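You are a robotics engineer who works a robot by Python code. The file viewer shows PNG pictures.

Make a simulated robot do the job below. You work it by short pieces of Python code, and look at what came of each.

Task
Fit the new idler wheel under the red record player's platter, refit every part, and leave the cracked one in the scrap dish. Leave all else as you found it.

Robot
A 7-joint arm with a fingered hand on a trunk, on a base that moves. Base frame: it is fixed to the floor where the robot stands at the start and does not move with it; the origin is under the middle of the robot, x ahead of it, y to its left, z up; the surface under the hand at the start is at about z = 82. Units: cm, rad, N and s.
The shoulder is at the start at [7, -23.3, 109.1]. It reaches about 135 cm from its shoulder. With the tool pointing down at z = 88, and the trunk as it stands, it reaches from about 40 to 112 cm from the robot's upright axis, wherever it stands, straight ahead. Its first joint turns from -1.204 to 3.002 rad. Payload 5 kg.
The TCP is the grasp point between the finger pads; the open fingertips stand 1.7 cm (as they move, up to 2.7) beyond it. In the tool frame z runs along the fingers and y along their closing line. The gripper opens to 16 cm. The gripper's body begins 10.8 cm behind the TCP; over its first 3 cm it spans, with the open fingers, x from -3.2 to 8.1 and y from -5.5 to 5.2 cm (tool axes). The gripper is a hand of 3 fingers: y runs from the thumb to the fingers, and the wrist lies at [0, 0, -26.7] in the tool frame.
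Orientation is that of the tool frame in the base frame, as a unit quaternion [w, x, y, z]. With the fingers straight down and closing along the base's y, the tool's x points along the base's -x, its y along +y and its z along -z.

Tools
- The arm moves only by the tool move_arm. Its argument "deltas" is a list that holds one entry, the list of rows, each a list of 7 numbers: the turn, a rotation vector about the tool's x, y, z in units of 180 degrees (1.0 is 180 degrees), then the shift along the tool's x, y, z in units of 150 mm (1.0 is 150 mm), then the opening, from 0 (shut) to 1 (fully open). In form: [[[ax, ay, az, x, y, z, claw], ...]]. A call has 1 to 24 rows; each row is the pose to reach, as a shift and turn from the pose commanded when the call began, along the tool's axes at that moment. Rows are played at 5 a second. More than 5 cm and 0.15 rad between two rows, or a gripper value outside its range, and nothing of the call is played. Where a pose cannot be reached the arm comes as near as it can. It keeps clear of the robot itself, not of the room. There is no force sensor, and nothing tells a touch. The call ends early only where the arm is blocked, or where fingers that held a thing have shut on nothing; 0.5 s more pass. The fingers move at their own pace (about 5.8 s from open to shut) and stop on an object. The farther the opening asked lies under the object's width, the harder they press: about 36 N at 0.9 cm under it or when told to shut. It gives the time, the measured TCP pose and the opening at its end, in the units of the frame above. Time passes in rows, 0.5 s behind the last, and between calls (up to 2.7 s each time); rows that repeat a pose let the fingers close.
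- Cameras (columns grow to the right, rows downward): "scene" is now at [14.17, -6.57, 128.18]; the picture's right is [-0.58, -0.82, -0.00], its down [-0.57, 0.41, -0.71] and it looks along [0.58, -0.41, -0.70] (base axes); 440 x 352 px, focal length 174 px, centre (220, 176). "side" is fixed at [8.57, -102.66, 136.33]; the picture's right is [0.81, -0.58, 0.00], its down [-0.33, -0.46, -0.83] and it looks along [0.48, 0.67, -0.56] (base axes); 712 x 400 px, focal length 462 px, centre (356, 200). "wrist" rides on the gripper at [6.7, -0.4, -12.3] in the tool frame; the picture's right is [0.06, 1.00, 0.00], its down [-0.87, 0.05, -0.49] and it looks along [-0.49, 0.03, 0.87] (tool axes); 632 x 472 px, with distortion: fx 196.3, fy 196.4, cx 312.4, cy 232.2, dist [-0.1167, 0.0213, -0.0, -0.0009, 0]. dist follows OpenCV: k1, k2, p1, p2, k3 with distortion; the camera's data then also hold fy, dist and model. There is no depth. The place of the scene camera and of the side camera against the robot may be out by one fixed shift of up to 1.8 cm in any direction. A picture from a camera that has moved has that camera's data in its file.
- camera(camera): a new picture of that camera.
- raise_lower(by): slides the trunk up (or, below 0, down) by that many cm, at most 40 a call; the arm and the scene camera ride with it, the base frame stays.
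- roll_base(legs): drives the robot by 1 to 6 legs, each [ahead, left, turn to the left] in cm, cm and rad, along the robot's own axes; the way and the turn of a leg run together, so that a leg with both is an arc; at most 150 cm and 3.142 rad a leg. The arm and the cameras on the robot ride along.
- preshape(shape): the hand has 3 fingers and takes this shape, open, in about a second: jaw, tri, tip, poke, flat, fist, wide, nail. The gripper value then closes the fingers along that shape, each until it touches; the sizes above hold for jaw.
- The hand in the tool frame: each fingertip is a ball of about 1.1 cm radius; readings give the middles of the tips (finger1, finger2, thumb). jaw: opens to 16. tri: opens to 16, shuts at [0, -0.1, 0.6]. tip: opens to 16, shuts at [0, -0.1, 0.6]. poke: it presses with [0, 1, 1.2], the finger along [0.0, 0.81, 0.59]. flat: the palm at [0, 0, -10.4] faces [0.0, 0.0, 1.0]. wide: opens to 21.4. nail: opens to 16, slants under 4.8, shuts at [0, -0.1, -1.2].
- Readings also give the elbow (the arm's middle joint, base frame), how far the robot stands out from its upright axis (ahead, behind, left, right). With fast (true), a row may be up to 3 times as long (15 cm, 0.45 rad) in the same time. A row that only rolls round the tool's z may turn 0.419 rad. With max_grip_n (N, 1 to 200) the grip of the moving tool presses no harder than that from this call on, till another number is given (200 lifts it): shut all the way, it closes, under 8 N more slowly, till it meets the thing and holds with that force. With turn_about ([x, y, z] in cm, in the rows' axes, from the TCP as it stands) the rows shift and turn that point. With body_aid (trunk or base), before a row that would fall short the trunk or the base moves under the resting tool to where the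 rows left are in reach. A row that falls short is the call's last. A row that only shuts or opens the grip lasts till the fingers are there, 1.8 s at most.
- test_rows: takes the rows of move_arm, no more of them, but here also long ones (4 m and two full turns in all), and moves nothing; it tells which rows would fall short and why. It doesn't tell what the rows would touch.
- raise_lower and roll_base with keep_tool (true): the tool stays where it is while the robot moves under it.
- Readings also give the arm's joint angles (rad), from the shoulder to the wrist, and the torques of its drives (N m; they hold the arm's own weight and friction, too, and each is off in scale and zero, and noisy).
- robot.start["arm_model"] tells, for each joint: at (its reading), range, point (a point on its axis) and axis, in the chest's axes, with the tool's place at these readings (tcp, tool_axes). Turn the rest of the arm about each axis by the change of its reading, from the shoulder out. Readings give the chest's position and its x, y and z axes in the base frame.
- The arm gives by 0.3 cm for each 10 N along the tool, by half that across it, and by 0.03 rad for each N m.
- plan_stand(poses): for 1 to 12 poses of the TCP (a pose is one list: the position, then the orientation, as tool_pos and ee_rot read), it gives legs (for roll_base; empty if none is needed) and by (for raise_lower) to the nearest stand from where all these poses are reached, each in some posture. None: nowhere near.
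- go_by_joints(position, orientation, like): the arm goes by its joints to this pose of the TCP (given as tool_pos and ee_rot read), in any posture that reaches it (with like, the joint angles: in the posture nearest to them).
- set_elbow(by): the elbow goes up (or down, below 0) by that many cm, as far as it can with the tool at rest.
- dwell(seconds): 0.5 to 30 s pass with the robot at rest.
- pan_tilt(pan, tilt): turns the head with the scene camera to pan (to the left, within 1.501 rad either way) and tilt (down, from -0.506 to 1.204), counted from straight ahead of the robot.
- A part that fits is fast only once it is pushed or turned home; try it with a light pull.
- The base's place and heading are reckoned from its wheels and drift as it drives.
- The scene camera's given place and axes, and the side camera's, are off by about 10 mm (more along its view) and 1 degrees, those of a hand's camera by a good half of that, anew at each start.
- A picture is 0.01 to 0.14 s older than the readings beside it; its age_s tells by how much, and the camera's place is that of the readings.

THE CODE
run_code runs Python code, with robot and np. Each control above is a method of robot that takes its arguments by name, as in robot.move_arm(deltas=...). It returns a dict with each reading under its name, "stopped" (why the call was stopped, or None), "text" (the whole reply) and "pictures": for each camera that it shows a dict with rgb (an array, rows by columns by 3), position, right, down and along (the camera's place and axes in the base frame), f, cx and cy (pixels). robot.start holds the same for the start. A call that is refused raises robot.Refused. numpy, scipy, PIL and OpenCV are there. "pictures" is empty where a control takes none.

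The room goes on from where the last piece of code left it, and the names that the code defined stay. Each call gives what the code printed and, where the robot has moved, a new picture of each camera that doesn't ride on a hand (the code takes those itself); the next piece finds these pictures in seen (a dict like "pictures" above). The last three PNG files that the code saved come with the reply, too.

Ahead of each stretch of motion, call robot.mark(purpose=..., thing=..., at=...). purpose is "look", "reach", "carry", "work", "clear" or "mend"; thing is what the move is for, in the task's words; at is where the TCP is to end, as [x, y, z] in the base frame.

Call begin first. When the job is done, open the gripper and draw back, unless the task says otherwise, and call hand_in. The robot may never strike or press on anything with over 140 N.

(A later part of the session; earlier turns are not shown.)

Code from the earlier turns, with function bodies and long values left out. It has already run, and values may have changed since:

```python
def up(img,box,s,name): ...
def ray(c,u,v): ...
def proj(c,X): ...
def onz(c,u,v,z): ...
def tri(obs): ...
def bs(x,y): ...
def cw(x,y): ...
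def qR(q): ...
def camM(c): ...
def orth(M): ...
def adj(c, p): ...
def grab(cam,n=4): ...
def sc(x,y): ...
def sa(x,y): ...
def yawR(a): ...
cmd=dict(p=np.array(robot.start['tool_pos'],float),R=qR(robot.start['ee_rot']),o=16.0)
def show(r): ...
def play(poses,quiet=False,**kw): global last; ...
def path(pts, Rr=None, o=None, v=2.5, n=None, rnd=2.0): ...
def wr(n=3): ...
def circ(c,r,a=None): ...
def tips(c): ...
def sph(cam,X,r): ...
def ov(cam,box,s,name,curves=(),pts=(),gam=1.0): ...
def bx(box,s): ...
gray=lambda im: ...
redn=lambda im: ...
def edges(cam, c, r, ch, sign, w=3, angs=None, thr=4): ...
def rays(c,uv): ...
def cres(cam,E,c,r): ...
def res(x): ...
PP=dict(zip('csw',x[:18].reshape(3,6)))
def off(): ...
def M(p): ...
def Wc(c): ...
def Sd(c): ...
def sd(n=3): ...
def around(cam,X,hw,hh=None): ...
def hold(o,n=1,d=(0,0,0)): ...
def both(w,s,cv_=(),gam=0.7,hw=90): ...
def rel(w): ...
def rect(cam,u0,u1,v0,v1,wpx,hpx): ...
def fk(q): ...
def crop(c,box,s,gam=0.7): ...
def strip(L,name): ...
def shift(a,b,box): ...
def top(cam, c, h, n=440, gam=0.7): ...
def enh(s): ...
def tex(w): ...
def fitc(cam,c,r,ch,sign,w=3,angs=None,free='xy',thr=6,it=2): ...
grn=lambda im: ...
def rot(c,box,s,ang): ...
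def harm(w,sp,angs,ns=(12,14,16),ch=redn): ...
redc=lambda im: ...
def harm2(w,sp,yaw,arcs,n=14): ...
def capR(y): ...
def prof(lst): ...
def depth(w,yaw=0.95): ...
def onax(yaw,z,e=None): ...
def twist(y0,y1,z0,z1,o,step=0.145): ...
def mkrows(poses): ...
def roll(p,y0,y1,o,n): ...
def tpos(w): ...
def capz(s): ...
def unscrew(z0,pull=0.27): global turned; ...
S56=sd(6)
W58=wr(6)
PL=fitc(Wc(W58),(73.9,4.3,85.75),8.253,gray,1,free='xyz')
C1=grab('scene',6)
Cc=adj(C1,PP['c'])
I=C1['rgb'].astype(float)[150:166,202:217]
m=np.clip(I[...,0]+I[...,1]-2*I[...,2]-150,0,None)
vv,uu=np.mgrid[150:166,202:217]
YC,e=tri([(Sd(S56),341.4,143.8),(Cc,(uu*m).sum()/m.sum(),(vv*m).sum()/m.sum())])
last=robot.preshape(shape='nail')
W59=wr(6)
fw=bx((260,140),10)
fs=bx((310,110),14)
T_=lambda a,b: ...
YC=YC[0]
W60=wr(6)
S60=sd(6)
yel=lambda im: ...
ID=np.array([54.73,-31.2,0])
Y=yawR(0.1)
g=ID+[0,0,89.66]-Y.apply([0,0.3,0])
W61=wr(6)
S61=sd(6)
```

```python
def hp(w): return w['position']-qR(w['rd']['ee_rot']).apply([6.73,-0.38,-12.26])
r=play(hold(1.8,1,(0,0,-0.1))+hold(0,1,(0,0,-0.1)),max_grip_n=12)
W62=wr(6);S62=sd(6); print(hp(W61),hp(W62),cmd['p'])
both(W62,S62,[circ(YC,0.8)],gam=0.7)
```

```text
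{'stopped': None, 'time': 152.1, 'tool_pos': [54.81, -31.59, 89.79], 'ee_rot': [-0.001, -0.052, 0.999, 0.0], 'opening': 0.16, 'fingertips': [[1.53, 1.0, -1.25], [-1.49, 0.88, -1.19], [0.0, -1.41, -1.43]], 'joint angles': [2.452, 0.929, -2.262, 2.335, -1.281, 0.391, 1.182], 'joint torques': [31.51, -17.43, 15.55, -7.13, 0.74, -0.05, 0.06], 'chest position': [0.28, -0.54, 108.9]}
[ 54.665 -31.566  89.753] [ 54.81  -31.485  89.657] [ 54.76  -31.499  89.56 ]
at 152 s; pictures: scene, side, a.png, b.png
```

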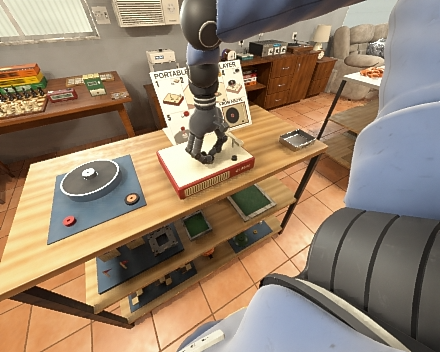

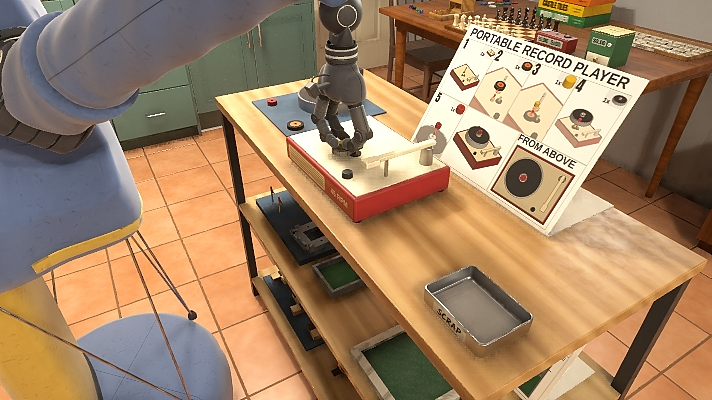

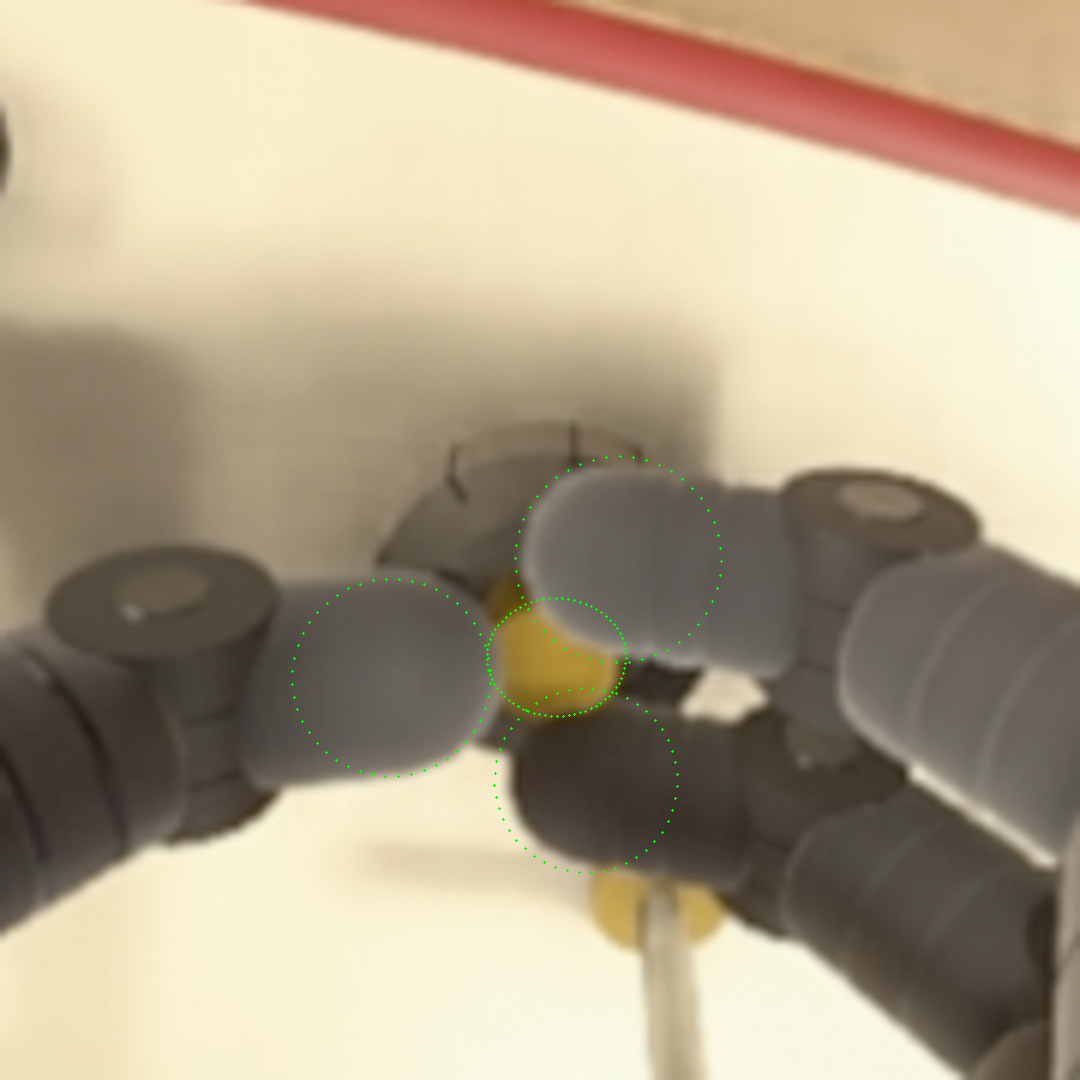

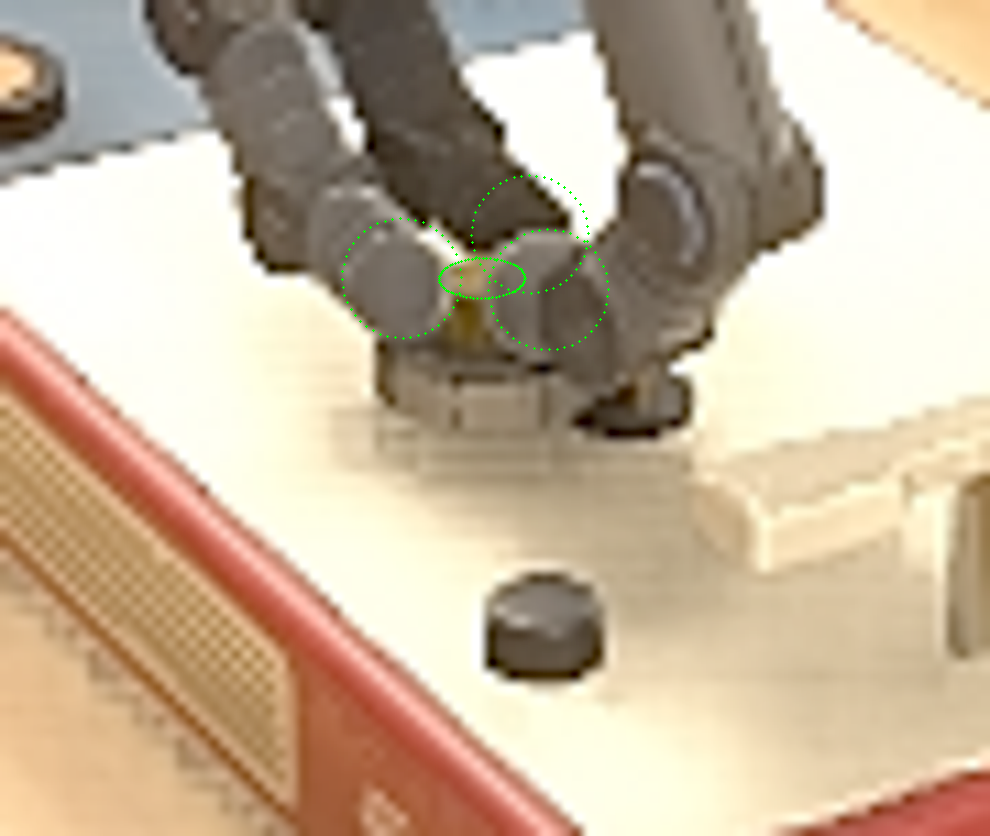

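```python
robot.mark(purpose='work',thing='yellow cap: pull it off the idler post',at=list(cmd['p']+[0,0,2.5]))
r=play([(cmd['p']+[0,0,dz],Y,0) for dz in (0.1,0.25,0.42,0.6)],max_grip_n=20)
W63=wr(4);S63=sd(4); print(hp(W63),cmd['p'])
strip([crop(s,(275,195,350,275),9) for s in (W62,W63)],'b.png')
strip([crop(s,(318,120,368,165),13) for s in (S62,S63)],'c.png')
```

```text
{'stopped': None, 'time': 153.4, 'tool_pos': [54.74, -31.73, 90.09], 'ee_rot': [-0.001, -0.051, 0.999, 0.0], 'opening': 0.01, 'fingertips': [[1.45, 0.06, -1.47], [-1.48, 0.23, -1.48], [-0.02, -1.01, -1.47]], 'joint angles': [2.459, 0.93, -2.258, 2.332, -1.29, 0.4, 1.178], 'joint torques': [32.11, -19.64, 18.32, -5.62, 3.07, 0.96, 0.11], 'chest position': [0.41, -0.69, 109.06]}
[ 54.672 -31.678  90.147] [ 54.76  -31.499  90.16 ]
at 155 s; pictures: scene, side, b.png, c.png
```

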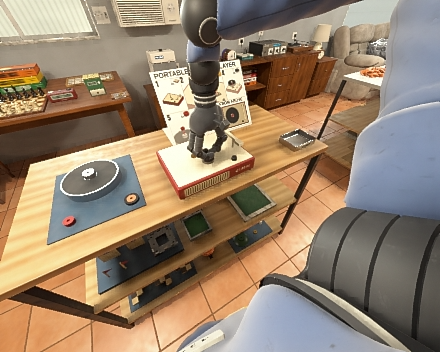

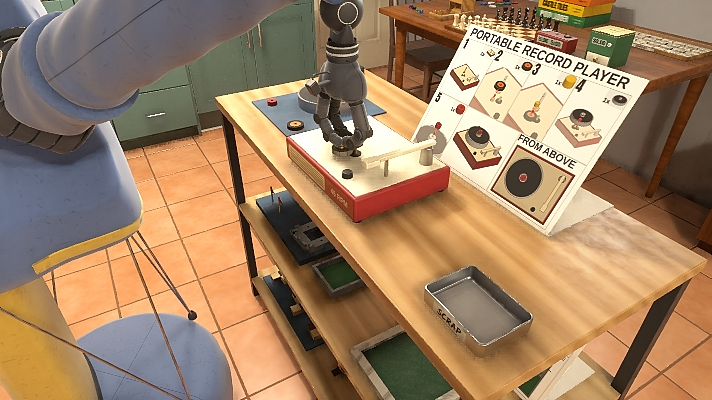

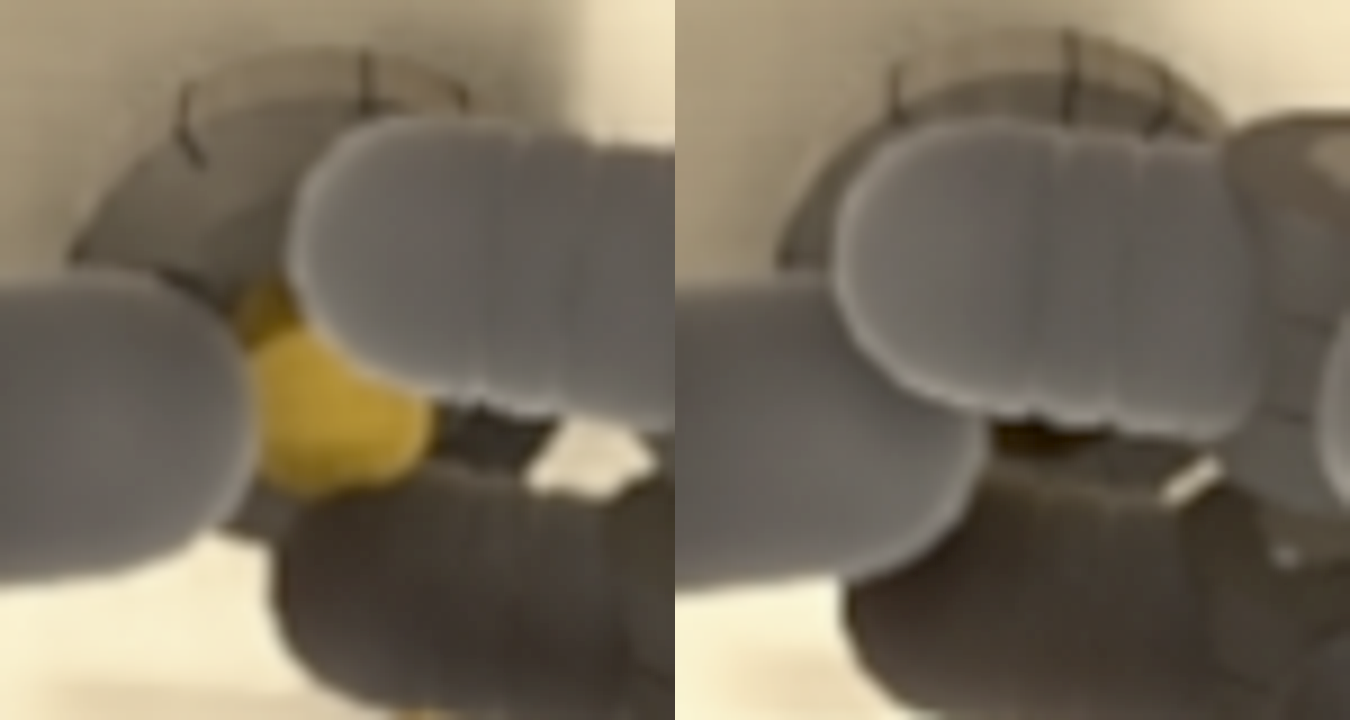

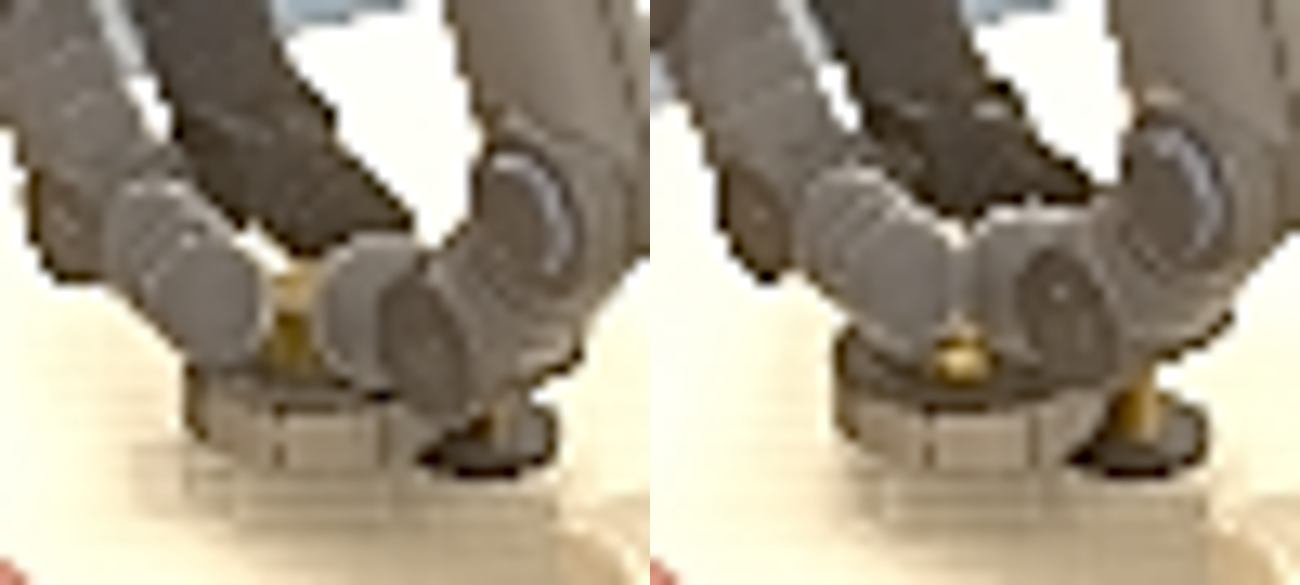

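```python
robot.mark(purpose='mend',thing='yellow cap: grip it anew with the jaw shape',at=[54.76,-31.5,91.35])
r=play(hold(2.6,1)+path([(54.76,-31.5,94.5)],Y,6,n=4))
last=robot.preshape(shape='jaw'); cmd['o']=16
W64=wr(4);S64=sd(4)
print(shift(S56,S64,(330,190,460,230)),shift(S56,S64,(330,138,365,160)))
r=play(path([(54.76,-31.5,91.45)],Y,2.0,n=20),max_grip_n=12)
W65=wr(6);S65=sd(6); print(hp(W65),cmd['p'])
both(W65,S65,[circ(YC,0.8)],gam=0.7)
```

```text
{'stopped': None, 'time': 157.5, 'tool_pos': [54.74, -31.6, 94.54], 'ee_rot': [-0.001, -0.052, 0.999, 0.001], 'opening': 5.98, 'fingertips': [[1.42, 4.05, -0.3], [-1.53, 4.07, -0.3], [0.0, -4.13, -0.37]], 'joint angles': [2.522, 0.923, -2.231, 2.311, -1.328, 0.483, 1.157], 'joint torques': [30.76, -18.8, 15.51, -8.94, 0.15, -0.22, 0.15], 'chest position': [0.33, -0.5, 108.98]}
[-0.246 -0.056] [-0.129 -0.026]
{'stopped': None, 'time': 164.9, 'tool_pos': [54.7, -31.45, 91.49], 'ee_rot': [-0.001, -0.052, 0.999, 0.001], 'opening': 2.02, 'fingertips': [[1.52, 2.06, 0.54], [-1.38, 2.11, 0.61], [0.04, -2.19, 0.48]], 'joint angles': [2.478, 0.927, -2.25, 2.328, -1.299, 0.426, 1.175], 'joint torques': [31.65, -18.24, 15.23, -6.55, 0.25, -0.07, 0.22], 'chest position': [0.35, -0.48, 109.02]}
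[ 54.598 -31.55   91.568] [ 54.76 -31.5   91.45]
at 165 s; pictures: scene, side, a.png, b.png
```

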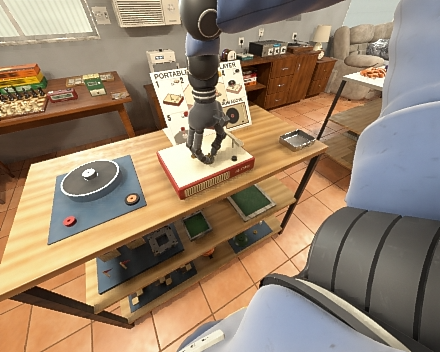

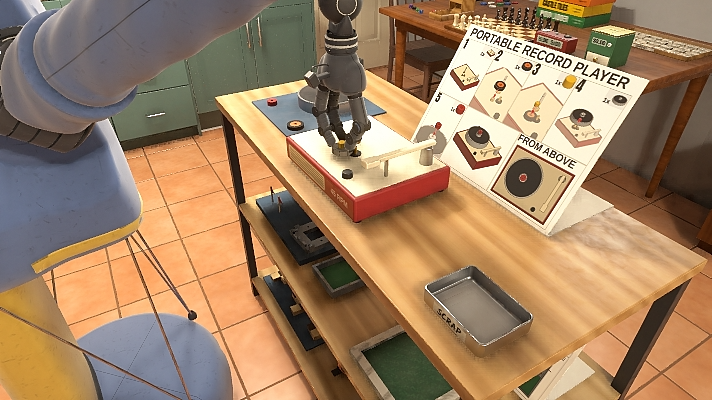

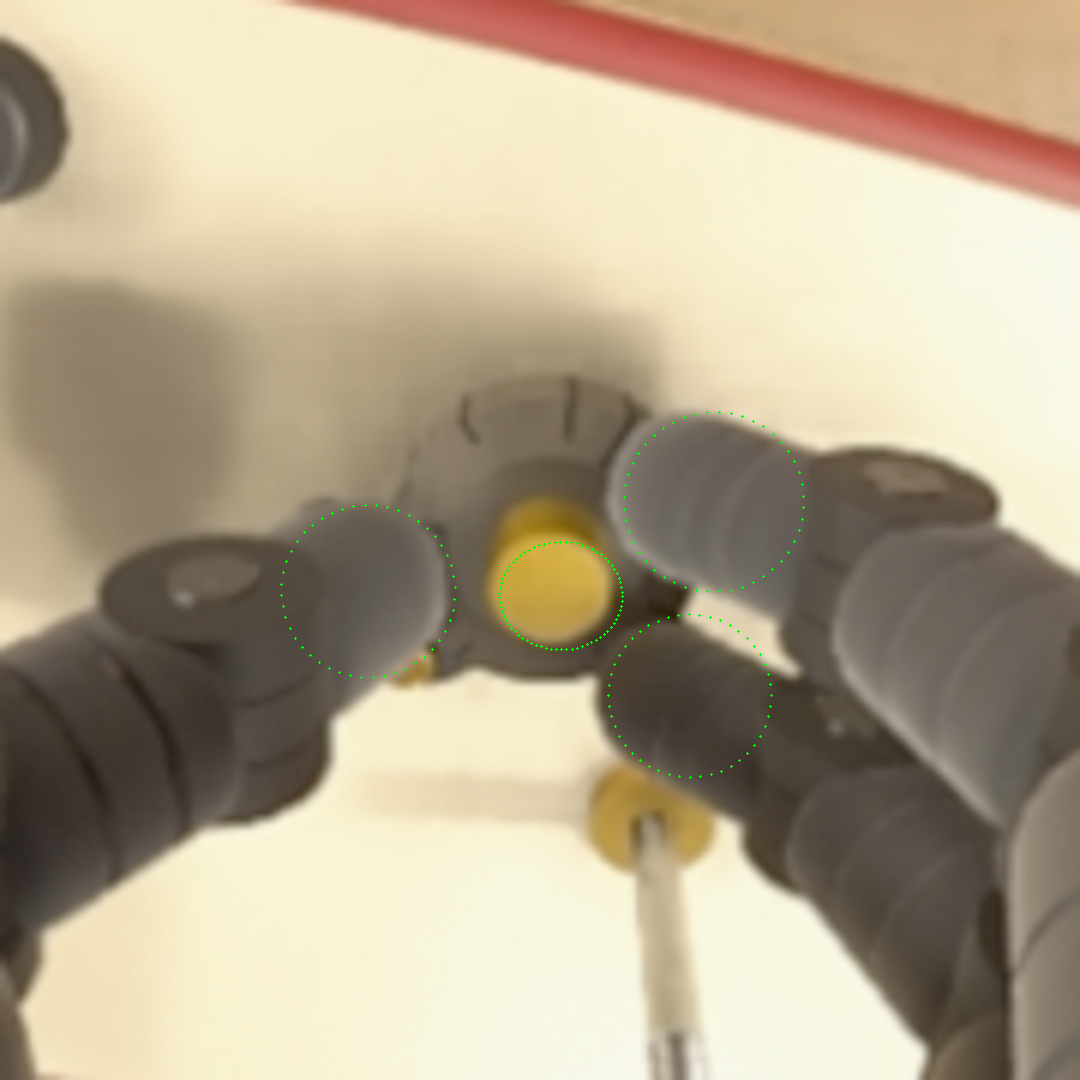

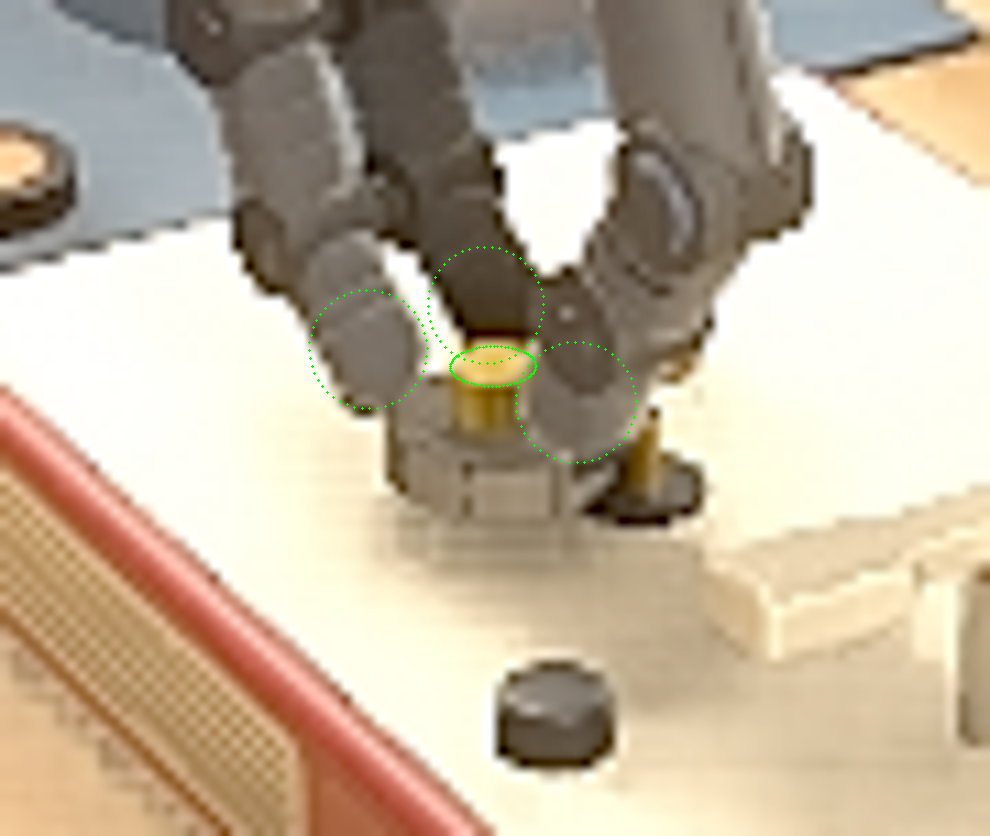

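```python
r=play(hold(1.25,1)+hold(1.25,1,(0,0,-0.13))+hold(0,1,(0,0,-0.13)),max_grip_n=14)
W66=wr(4);S66=sd(4); print(hp(W66),cmd['p'])
strip([crop(s,(275,185,350,265),9) for s in (W65,W66)],'b.png')
strip([crop(s,(318,120,368,165),13) for s in (S65,S66)],'c.png')
```

```text
{'stopped': None, 'time': 167.2, 'tool_pos': [54.74, -31.64, 91.43], 'ee_rot': [-0.001, -0.051, 0.999, -0.002], 'opening': 0.31, 'fingertips': [[1.45, 0.99, 0.48], [-1.51, 0.82, 0.54], [0.06, -1.45, 0.49]], 'joint angles': [2.477, 0.925, -2.25, 2.327, -1.3, 0.422, 1.175], 'joint torques': [29.91, -19.76, 15.1, -5.9, 1.74, 0.25, 0.25], 'chest position': [0.33, -0.52, 109.02]}
[ 54.674 -31.727  91.474] [ 54.76 -31.5   91.32]
at 167 s; pictures: scene, side, b.png, c.png
```

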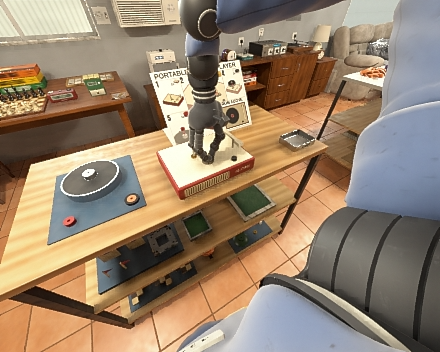

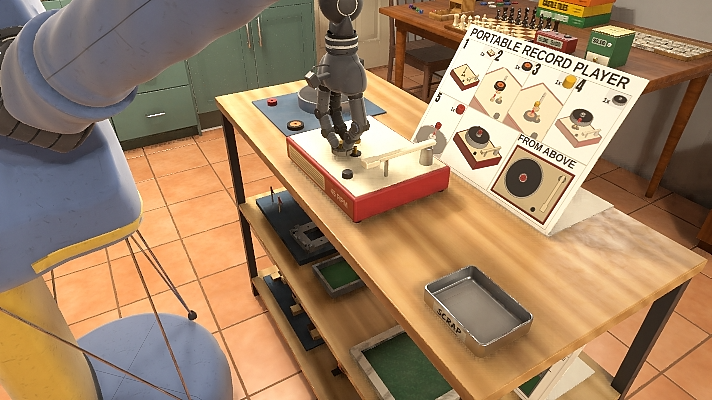

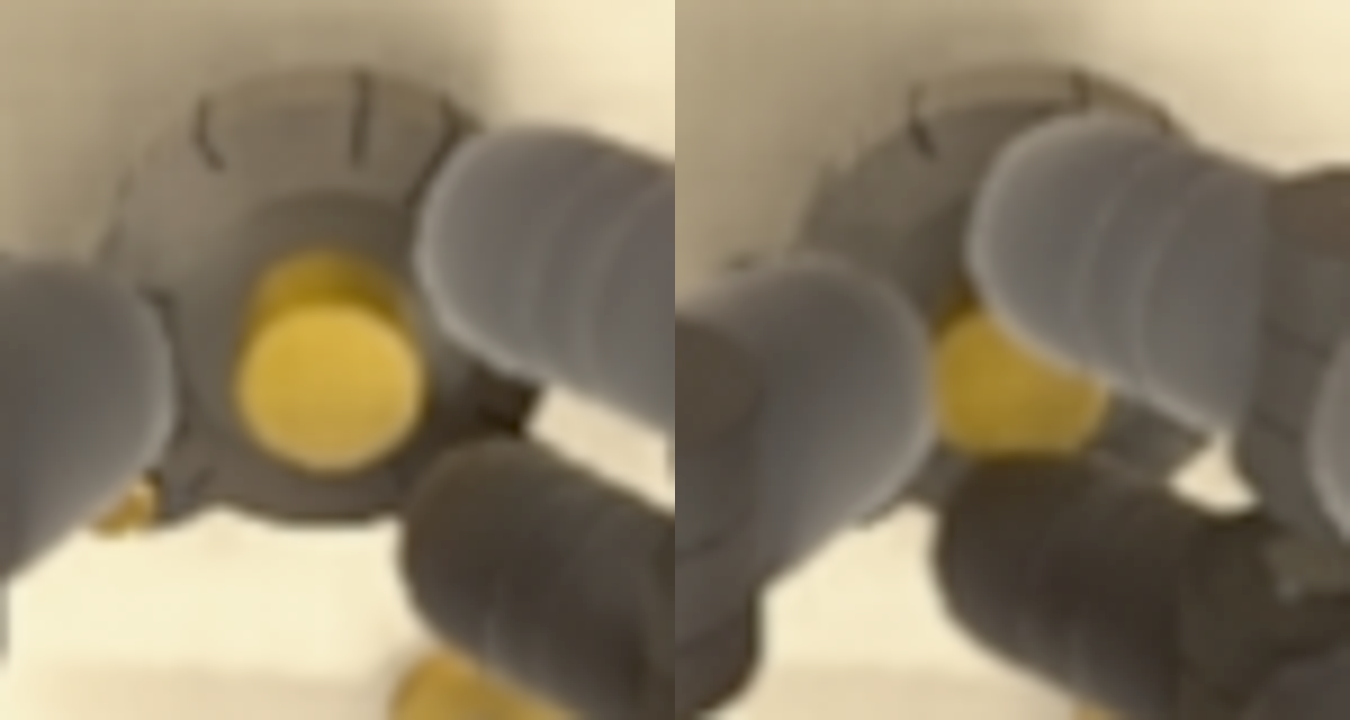

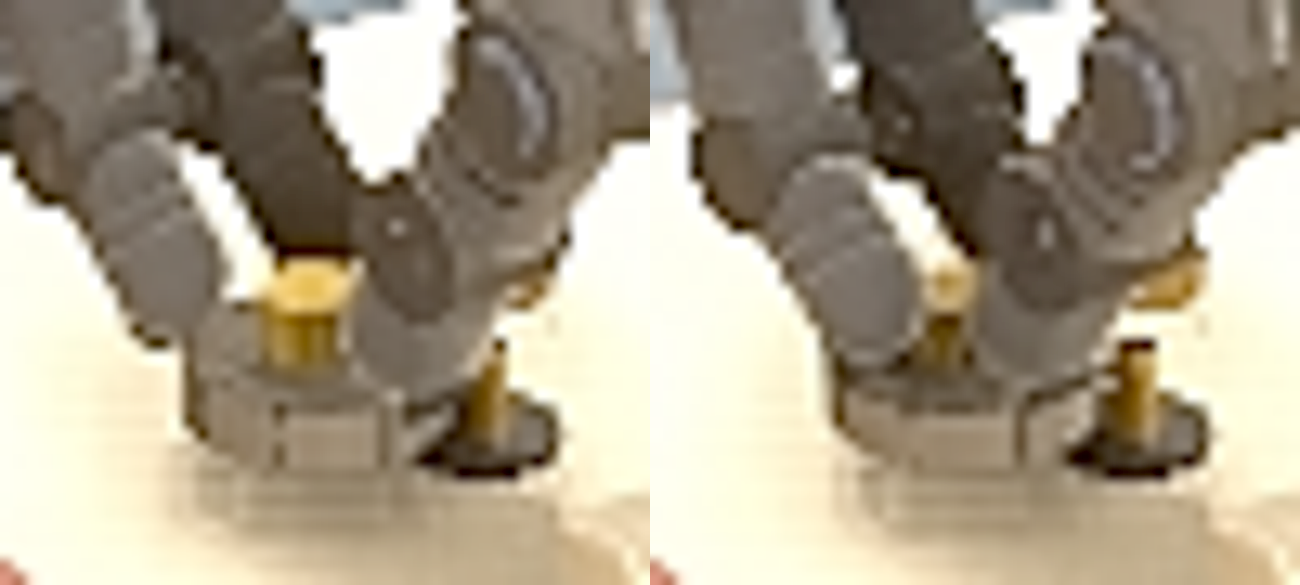

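```python
robot.mark(purpose='work',thing='yellow cap: pull it off the idler post',at=list(cmd['p']+[0,0,2.5]))
r=play([(cmd['p']+[0,dy,dz],Y,0) for dy,dz in ((-0.08,0.1),(-0.12,0.25),(-0.12,0.42))])
W67=wr(4);S67=sd(4); print(hp(W67),cmd['p'])
strip([crop(s,(275,185,350,265),9) for s in (W66,W67)],'b.png')
strip([crop(s,(318,120,368,165),13) for s in (S66,S67)],'c.png')
```

```text
{'stopped': None, 'time': 168.3, 'tool_pos': [54.69, -31.73, 91.86], 'ee_rot': [-0.001, -0.051, 0.999, -0.001], 'opening': 0.02, 'fingertips': [[1.53, 0.45, 0.37], [-1.48, 0.53, 0.42], [0.03, -0.88, 0.32]], 'joint angles': [2.482, 0.929, -2.248, 2.325, -1.306, 0.429, 1.169], 'joint torques': [30.2, -20.14, 14.92, -6.81, 1.78, 0.0, 0.1], 'chest position': [0.32, -0.51, 109.03]}
[ 54.823 -31.712  91.855] [ 54.76 -31.62  91.74]
at 168 s; pictures: scene, side, b.png, c.png
```

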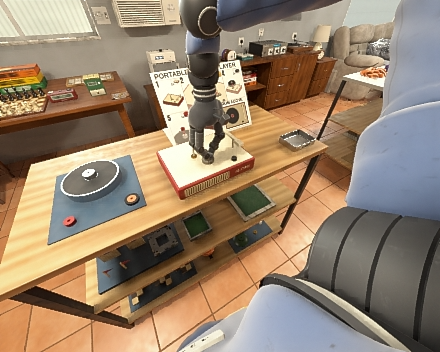

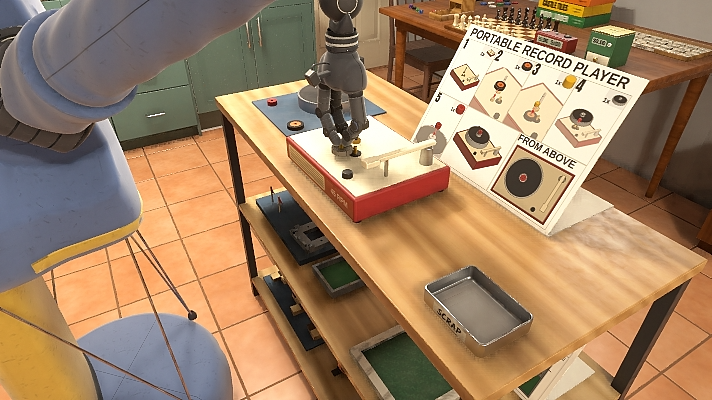

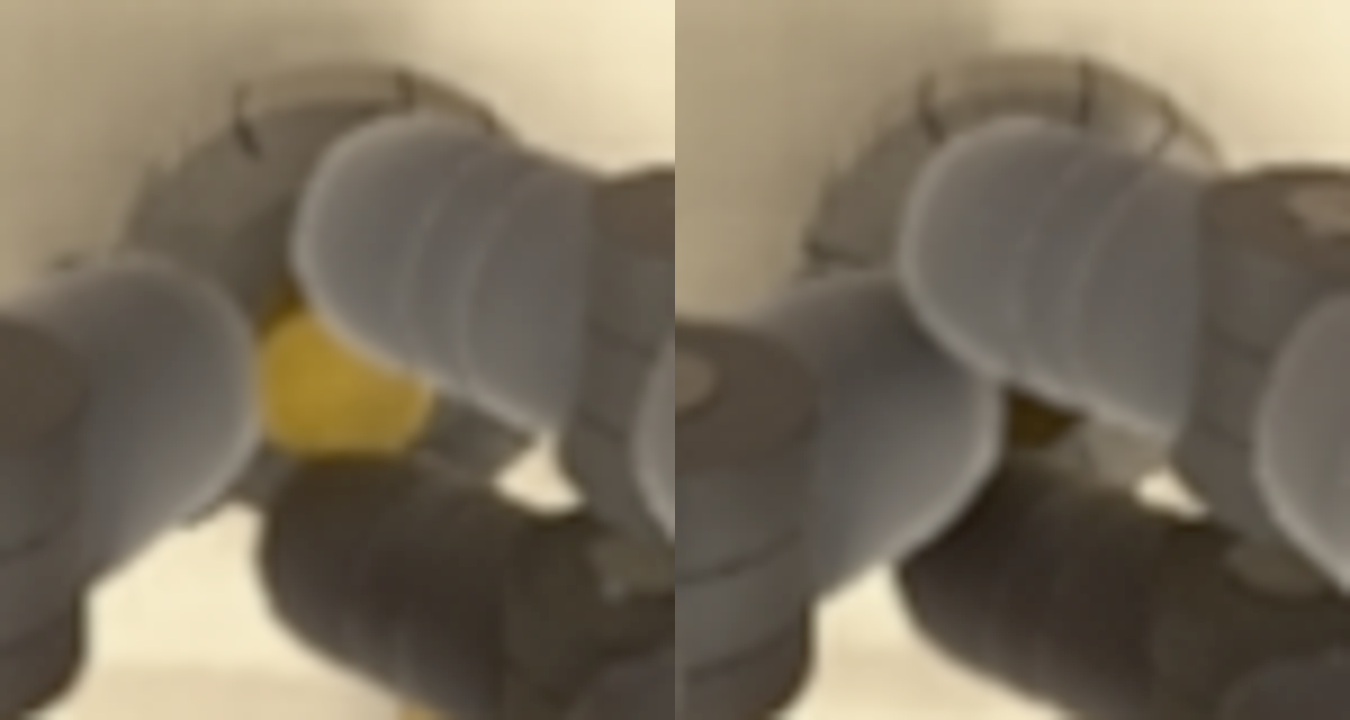

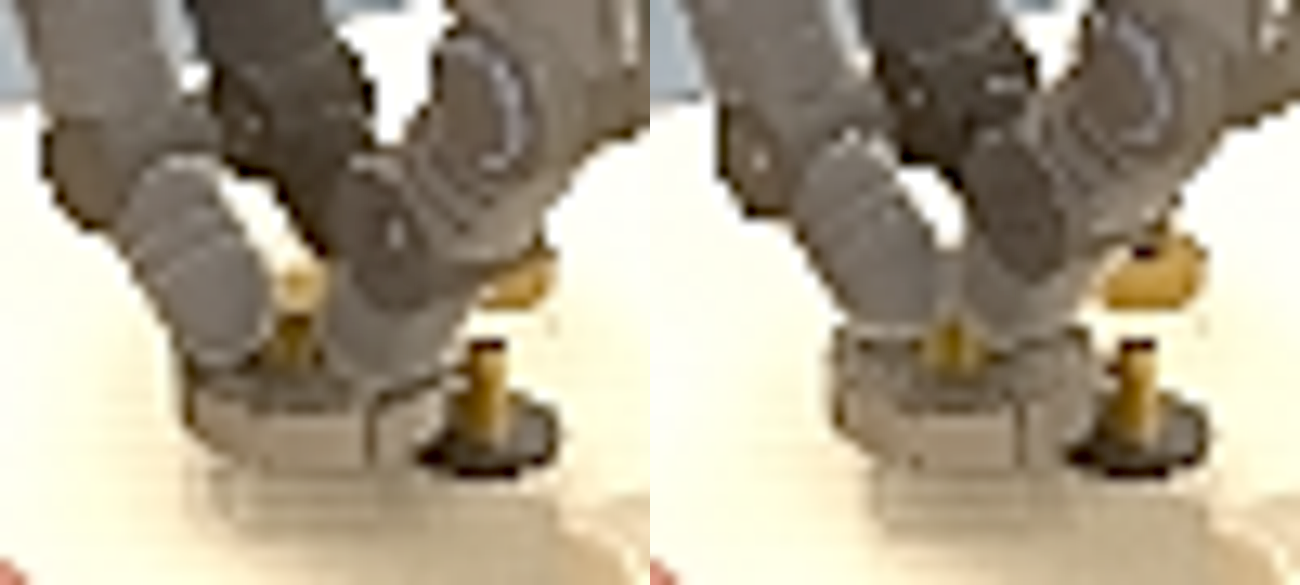

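```python
ID=np.array([54.73,-31.18,0])
g=ID+[0,0,89.9]-Y.apply([0,0.1,0])
robot.mark(purpose='reach',thing='cracked idler wheel',at=list(g))
r=play(hold(5.2,1)+path([g],Y,5.2,n=3),max_grip_n=14)
W68=wr(6);S68=sd(4); print(hp(W68),cmd['p'])
r=play(hold(0,1),max_grip_n=14)
r=play(hold(0,2),max_grip_n=30)
W69=wr(6);S69=sd(4); print(hp(W69),cmd['p'])
robot.mark(purpose='work',thing='cracked idler wheel: ease the yellow cap up its post',at=list(g+[0,0,0.5]))
r=play([(cmd['p']+[0,0,dz],Y,0) for dz in (0.08,0.2,0.32,0.45)])
W70=wr(6);S70=sd(4); print(hp(W70),cmd['p'])
strip([crop(s,(270,185,350,275),6) for s in (W68,W69,W70)],'b.png')
strip([crop(s,(318,125,368,170),9) for s in (S68,S69,S70)],'c.png')
```

```text
{'stopped': None, 'time': 170.2, 'tool_pos': [54.75, -31.21, 89.84], 'ee_rot': [-0.002, -0.051, 0.999, 0.001], 'opening': 5.2, 'fingertips': [[1.51, 3.66, 0.59], [-1.48, 3.66, 0.63], [-0.02, -3.83, 0.55]], 'joint angles': [2.445, 0.927, -2.248, 2.337, -1.286, 0.394, 1.189], 'joint torques': [30.29, -18.47, 15.74, -6.24, 0.49, -0.24, 0.17], 'chest position': [0.35, -0.49, 109.02]}
[ 54.576 -31.155  89.885] [ 54.74 -31.28  89.9 ]
{'stopped': None, 'time': 171.9, 'tool_pos': [54.55, -31.19, 89.97], 'ee_rot': [-0.002, -0.051, 0.999, 0.001], 'opening': 3.46, 'fingertips': [[1.44, 2.68, 0.58], [-1.42, 2.71, 0.58], [0.0, -2.87, 0.51]], 'joint angles': [2.445, 0.929, -2.248, 2.337, -1.286, 0.394, 1.187], 'joint torques': [32.24, -18.66, 15.1, -6.75, 1.02, -0.04, 0.27], 'chest position': [0.35, -0.5, 109.02]}
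{'stopped': None, 'time': 172.4, 'tool_pos': [54.55, -31.2, 89.95], 'ee_rot': [-0.001, -0.051, 0.999, 0.001], 'opening': 3.37, 'fingertips': [[1.53, 2.61, 0.67], [-1.48, 2.54, 0.52], [0.03, -2.78, 0.41]], 'joint angles': [2.445, 0.929, -2.248, 2.337, -1.286, 0.393, 1.189], 'joint torques': [31.82, -17.95, 15.72, -5.83, 1.03, 0.12, 0.29], 'chest position': [0.36, -0.5, 109.02]}
[ 54.691 -31.183  89.878] [ 54.74 -31.28  89.9 ]
{'stopped': None, 'time': 173.5, 'tool_pos': [54.78, -31.37, 90.28], 'ee_rot': [-0.001, -0.051, 0.999, 0.001], 'opening': 3.37, 'fingertips': [[1.53, 2.61, 0.67], [-1.48, 2.54, 0.52], [0.03, -2.78, 0.41]], 'joint angles': [2.452, 0.929, -2.243, 2.335, -1.293, 0.401, 1.187], 'joint torques': [33.38, -18.87, 16.18, -7.75, 1.62, -0.09, 0.25], 'chest position': [0.34, -0.51, 109.03]}
[ 54.621 -31.173  90.458] [ 54.74 -31.28  90.35]
at 173 s; pictures: scene, side, b.png, c.png
```

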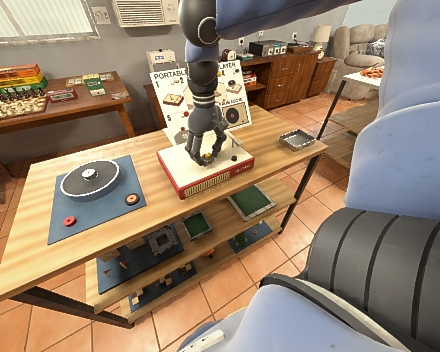

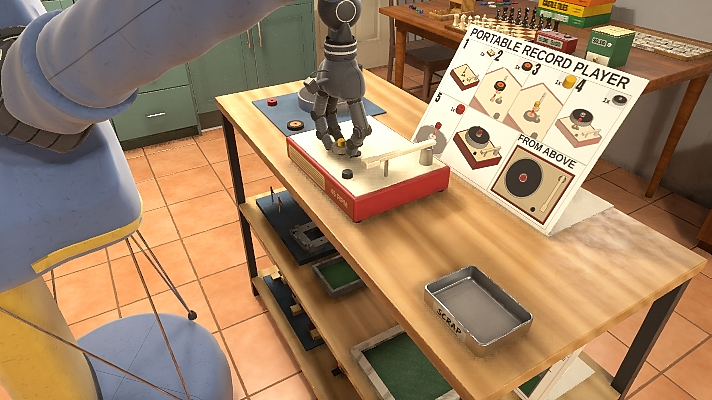

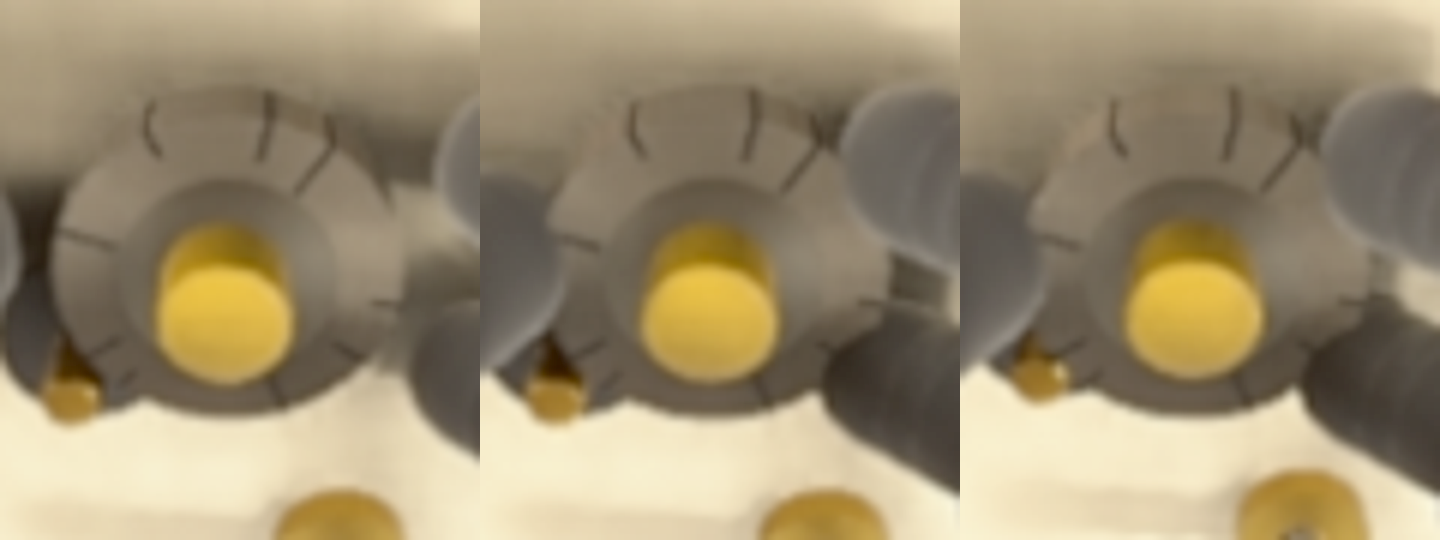

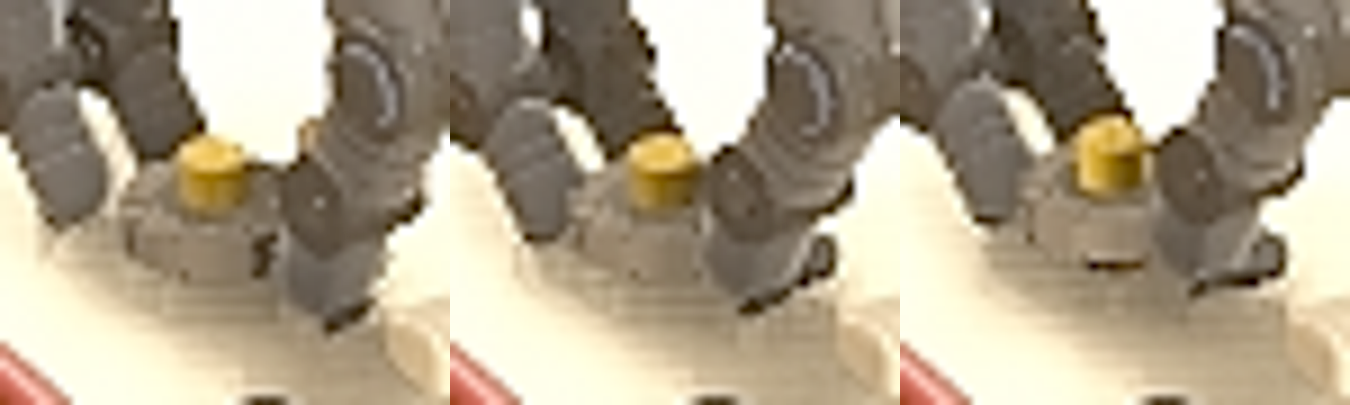

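```python
robot.mark(purpose='carry',thing='cracked idler wheel with the yellow cap, to the mat',at=[59,3.5,84.5])
r=play([(cmd['p']+[-0.02,-0.06,dz],Y,0) for dz in (0.15,0.45,0.85,1.35,1.9,2.4,2.8,3.0)],max_grip_n=14)
W71=wr(6);S71=sd(6); print(hp(W71),cmd['p'])
strip([crop(s,(270,165,350,275),7) for s in (W70,W71)],'b.png')
strip([crop(s,(318,115,368,170),12) for s in (S70,S71)],'c.png')
```

```text
{'stopped': None, 'time': 175.3, 'tool_pos': [54.67, -31.43, 93.38], 'ee_rot': [-0.001, -0.051, 0.999, 0.001], 'opening': 3.33, 'fingertips': [[1.53, 2.61, 0.67], [-1.48, 2.54, 0.52], [0.01, -2.84, 0.43]], 'joint angles': [2.503, 0.925, -2.234, 2.32, -1.318, 0.463, 1.168], 'joint torques': [29.92, -18.22, 14.19, -7.5, 0.36, -0.12, 0.21], 'chest position': [0.41, -0.56, 108.98]}
[ 54.601 -31.313  93.398] [ 54.72 -31.34  93.35]
at 175 s; pictures: scene, side, b.png, c.png
```

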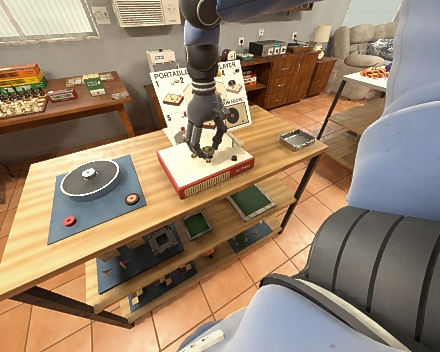

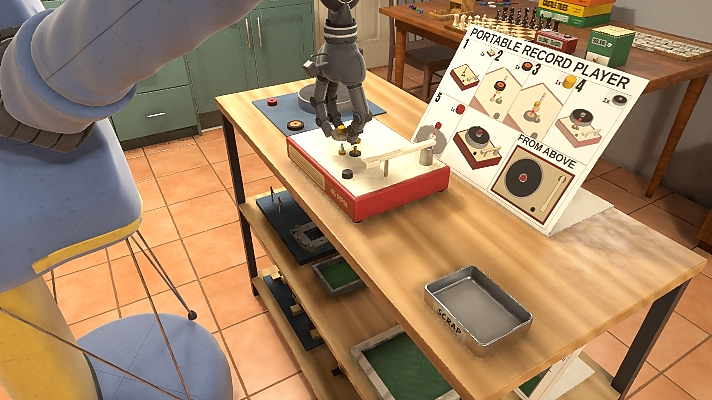

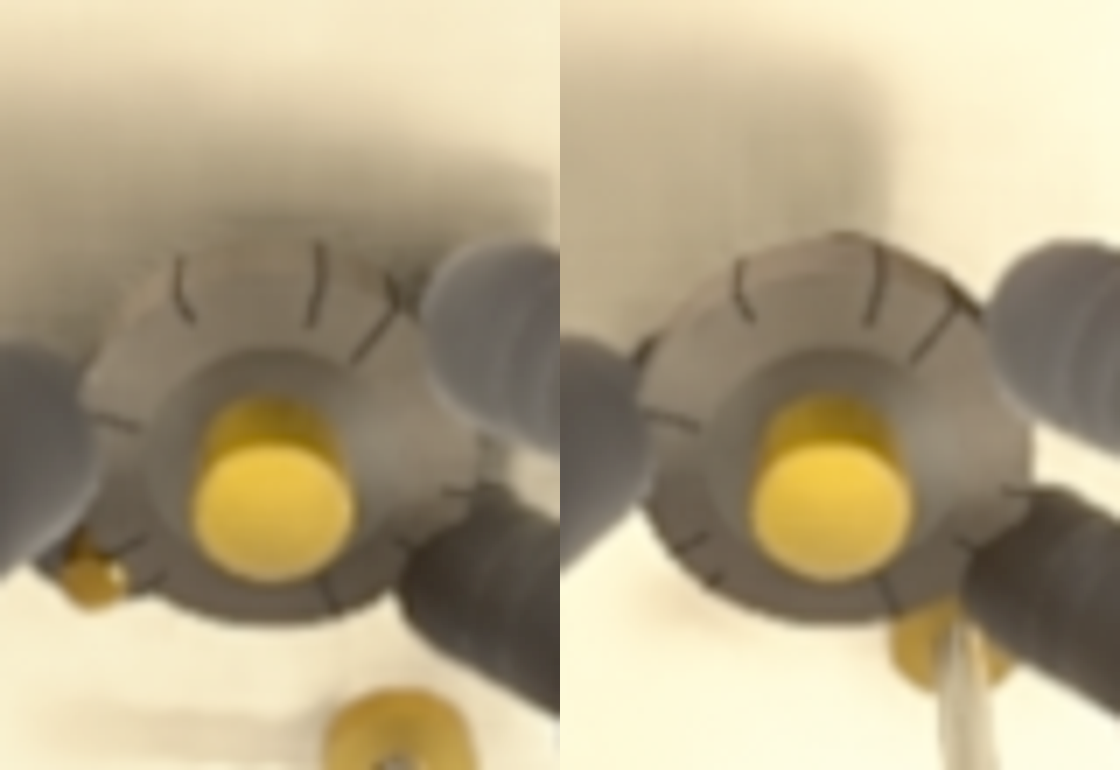

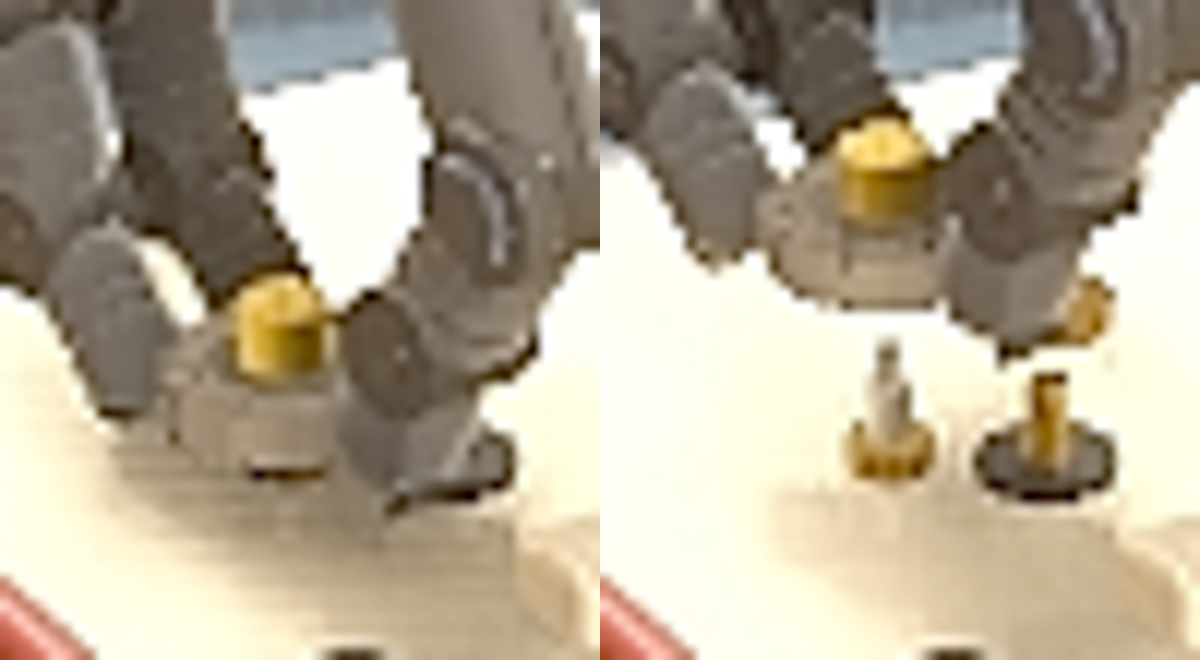

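```python
r=play(path([(54.6,-17,94),(59.5,4,91),(59.5,4,84.5)],Y,0,n=24,rnd=5))
W72=wr(4);S72=sd(4); print(hp(W72),cmd['p'])
robot.mark(purpose='clear',thing='cracked idler wheel',at=[59.5,4,88])
r=play(hold(5.2,1))
W73=wr(6);S73=sd(4); print(hp(W73),cmd['p'])
robot.mark(purpose='reach',thing='new idler wheel',at=[58.15,-4.58,84.45])
r=play(path([(59.5,4,88.5),(58.15,-4.58,88.5),(58.15,-4.58,86.3)],Y,5.4,n=9,rnd=1.5))
W74=wr(6);S74=sd(4); print(hp(W74),cmd['p'])
strip([crop(s,(270,175,350,275),6) for s in (W72,W73,W74)],'b.png')
strip([crop(s,(262,85,322,145),8) for s in (S72,S73,S74)],'c.png')
a=Wc(W74); print(fitc(a,(58.15,-4.48,83.85),1.38,redc,-1,w=5,free='xyr'))
```

```text
{'stopped': None, 'time': 180.5, 'tool_pos': [59.62, 4.05, 84.35], 'ee_rot': [-0.001, -0.051, 0.999, 0.0], 'opening': 3.33, 'fingertips': [[1.53, 2.61, 0.67], [-1.48, 2.54, 0.52], [0.01, -2.84, 0.43]], 'joint angles': [2.175, 0.26, -2.025, 2.098, -1.042, 0.367, 1.698], 'joint torques': [44.46, 1.69, 14.33, -7.08, 0.37, -0.27, 0.1], 'chest position': [0.49, -0.33, 108.99]}
[59.542  4.002 84.617] [59.5  4.  84.5]
{'stopped': None, 'time': 182.0, 'tool_pos': [59.56, 4.02, 84.35], 'ee_rot': [-0.001, -0.051, 0.999, 0.001], 'opening': 4.94, 'fingertips': [[1.48, 3.39, 0.55], [-1.53, 3.34, 0.44], [0.0, -3.29, 0.34]], 'joint angles': [2.175, 0.262, -2.025, 2.1, -1.04, 0.365, 1.698], 'joint torques': [45.11, 1.63, 15.27, -6.03, 0.22, -0.21, 0.18], 'chest position': [0.5, -0.32, 108.98]}
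[59.641  4.047 84.418] [59.5  4.  84.5]
{'stopped': None, 'time': 184.1, 'tool_pos': [58.19, -4.64, 86.1], 'ee_rot': [-0.002, -0.051, 0.999, 0.001], 'opening': 5.38, 'fingertips': [[1.52, 3.81, 0.63], [-1.58, 3.79, 0.72], [0.01, -4.0, 0.45]], 'joint angles': [2.225, 0.421, -2.058, 2.21, -1.068, 0.365, 1.632], 'joint torques': [43.25, -1.8, 15.83, -6.66, 0.31, -0.06, 0.16], 'chest position': [0.55, -0.33, 109.01]}
[58.116 -4.645 86.295] [58.15 -4.58 86.3 ]
Traceback (most recent call last):
  File "code23", line 13, in fitc
    s=least_squares(lambda x:cres(cam,Ee,*un(x)),x0,loss='cauchy',f_scale=0.3); c,r=un(s.x)
  File "code23", line 13, in <lambda>
    s=least_squares(lambda x:cres(cam,Ee,*un(x)),x0,loss='cauchy',f_scale=0.3); c,r=un(s.x)
                             ~~~~^^^^^^^^^^^^^^^
  File "code6", line 26, in cres
    d=rays(cam,E); X=cam['position']+d*((c[2]-cam['position'][2])/d[:,2])[:,None]
  File "code6", line 22, in rays
    p=cv2.undistortPointsIter(uv[:,None,:].copy(),K,np.array(c['dist'],float),None,None,(3,100,1e-10))[:,0]
      ~~~~~~~~~~~~~~~~~~~~~~~^^^^^^^^^^^^^^^^^^^^^^^^^^^^^^^^^^^^^^^^^^^^^^^^^^^^^^^^^^^^^^^^^^^^^^^^^
cv2.error: OpenCV(4.12.0) /io/opencv/modules/calib3d/src/undistort.dispatch.cpp:347: error: (-215:Assertion failed) CV_IS_MAT(_src) && CV_IS_MAT(_dst) && (_src->rows == 1 || _src->cols == 1) && (_dst->rows == 1 || _dst->cols == 1) && _src->cols + _src->rows - 1 == _dst->rows + _dst->cols - 1 && (CV_MAT_TYPE(_src->type) == CV_32FC2 || CV_MAT_TYPE(_src->type) == CV_64FC2) && (CV_MAT_TYPE(_dst->type) == CV_32FC2 || CV_MAT_TYPE(_dst->type) == CV_64FC2) in function 'cvUndistortPointsInternal'
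at 184 s; pictures: scene, side, b.png, c.png
```

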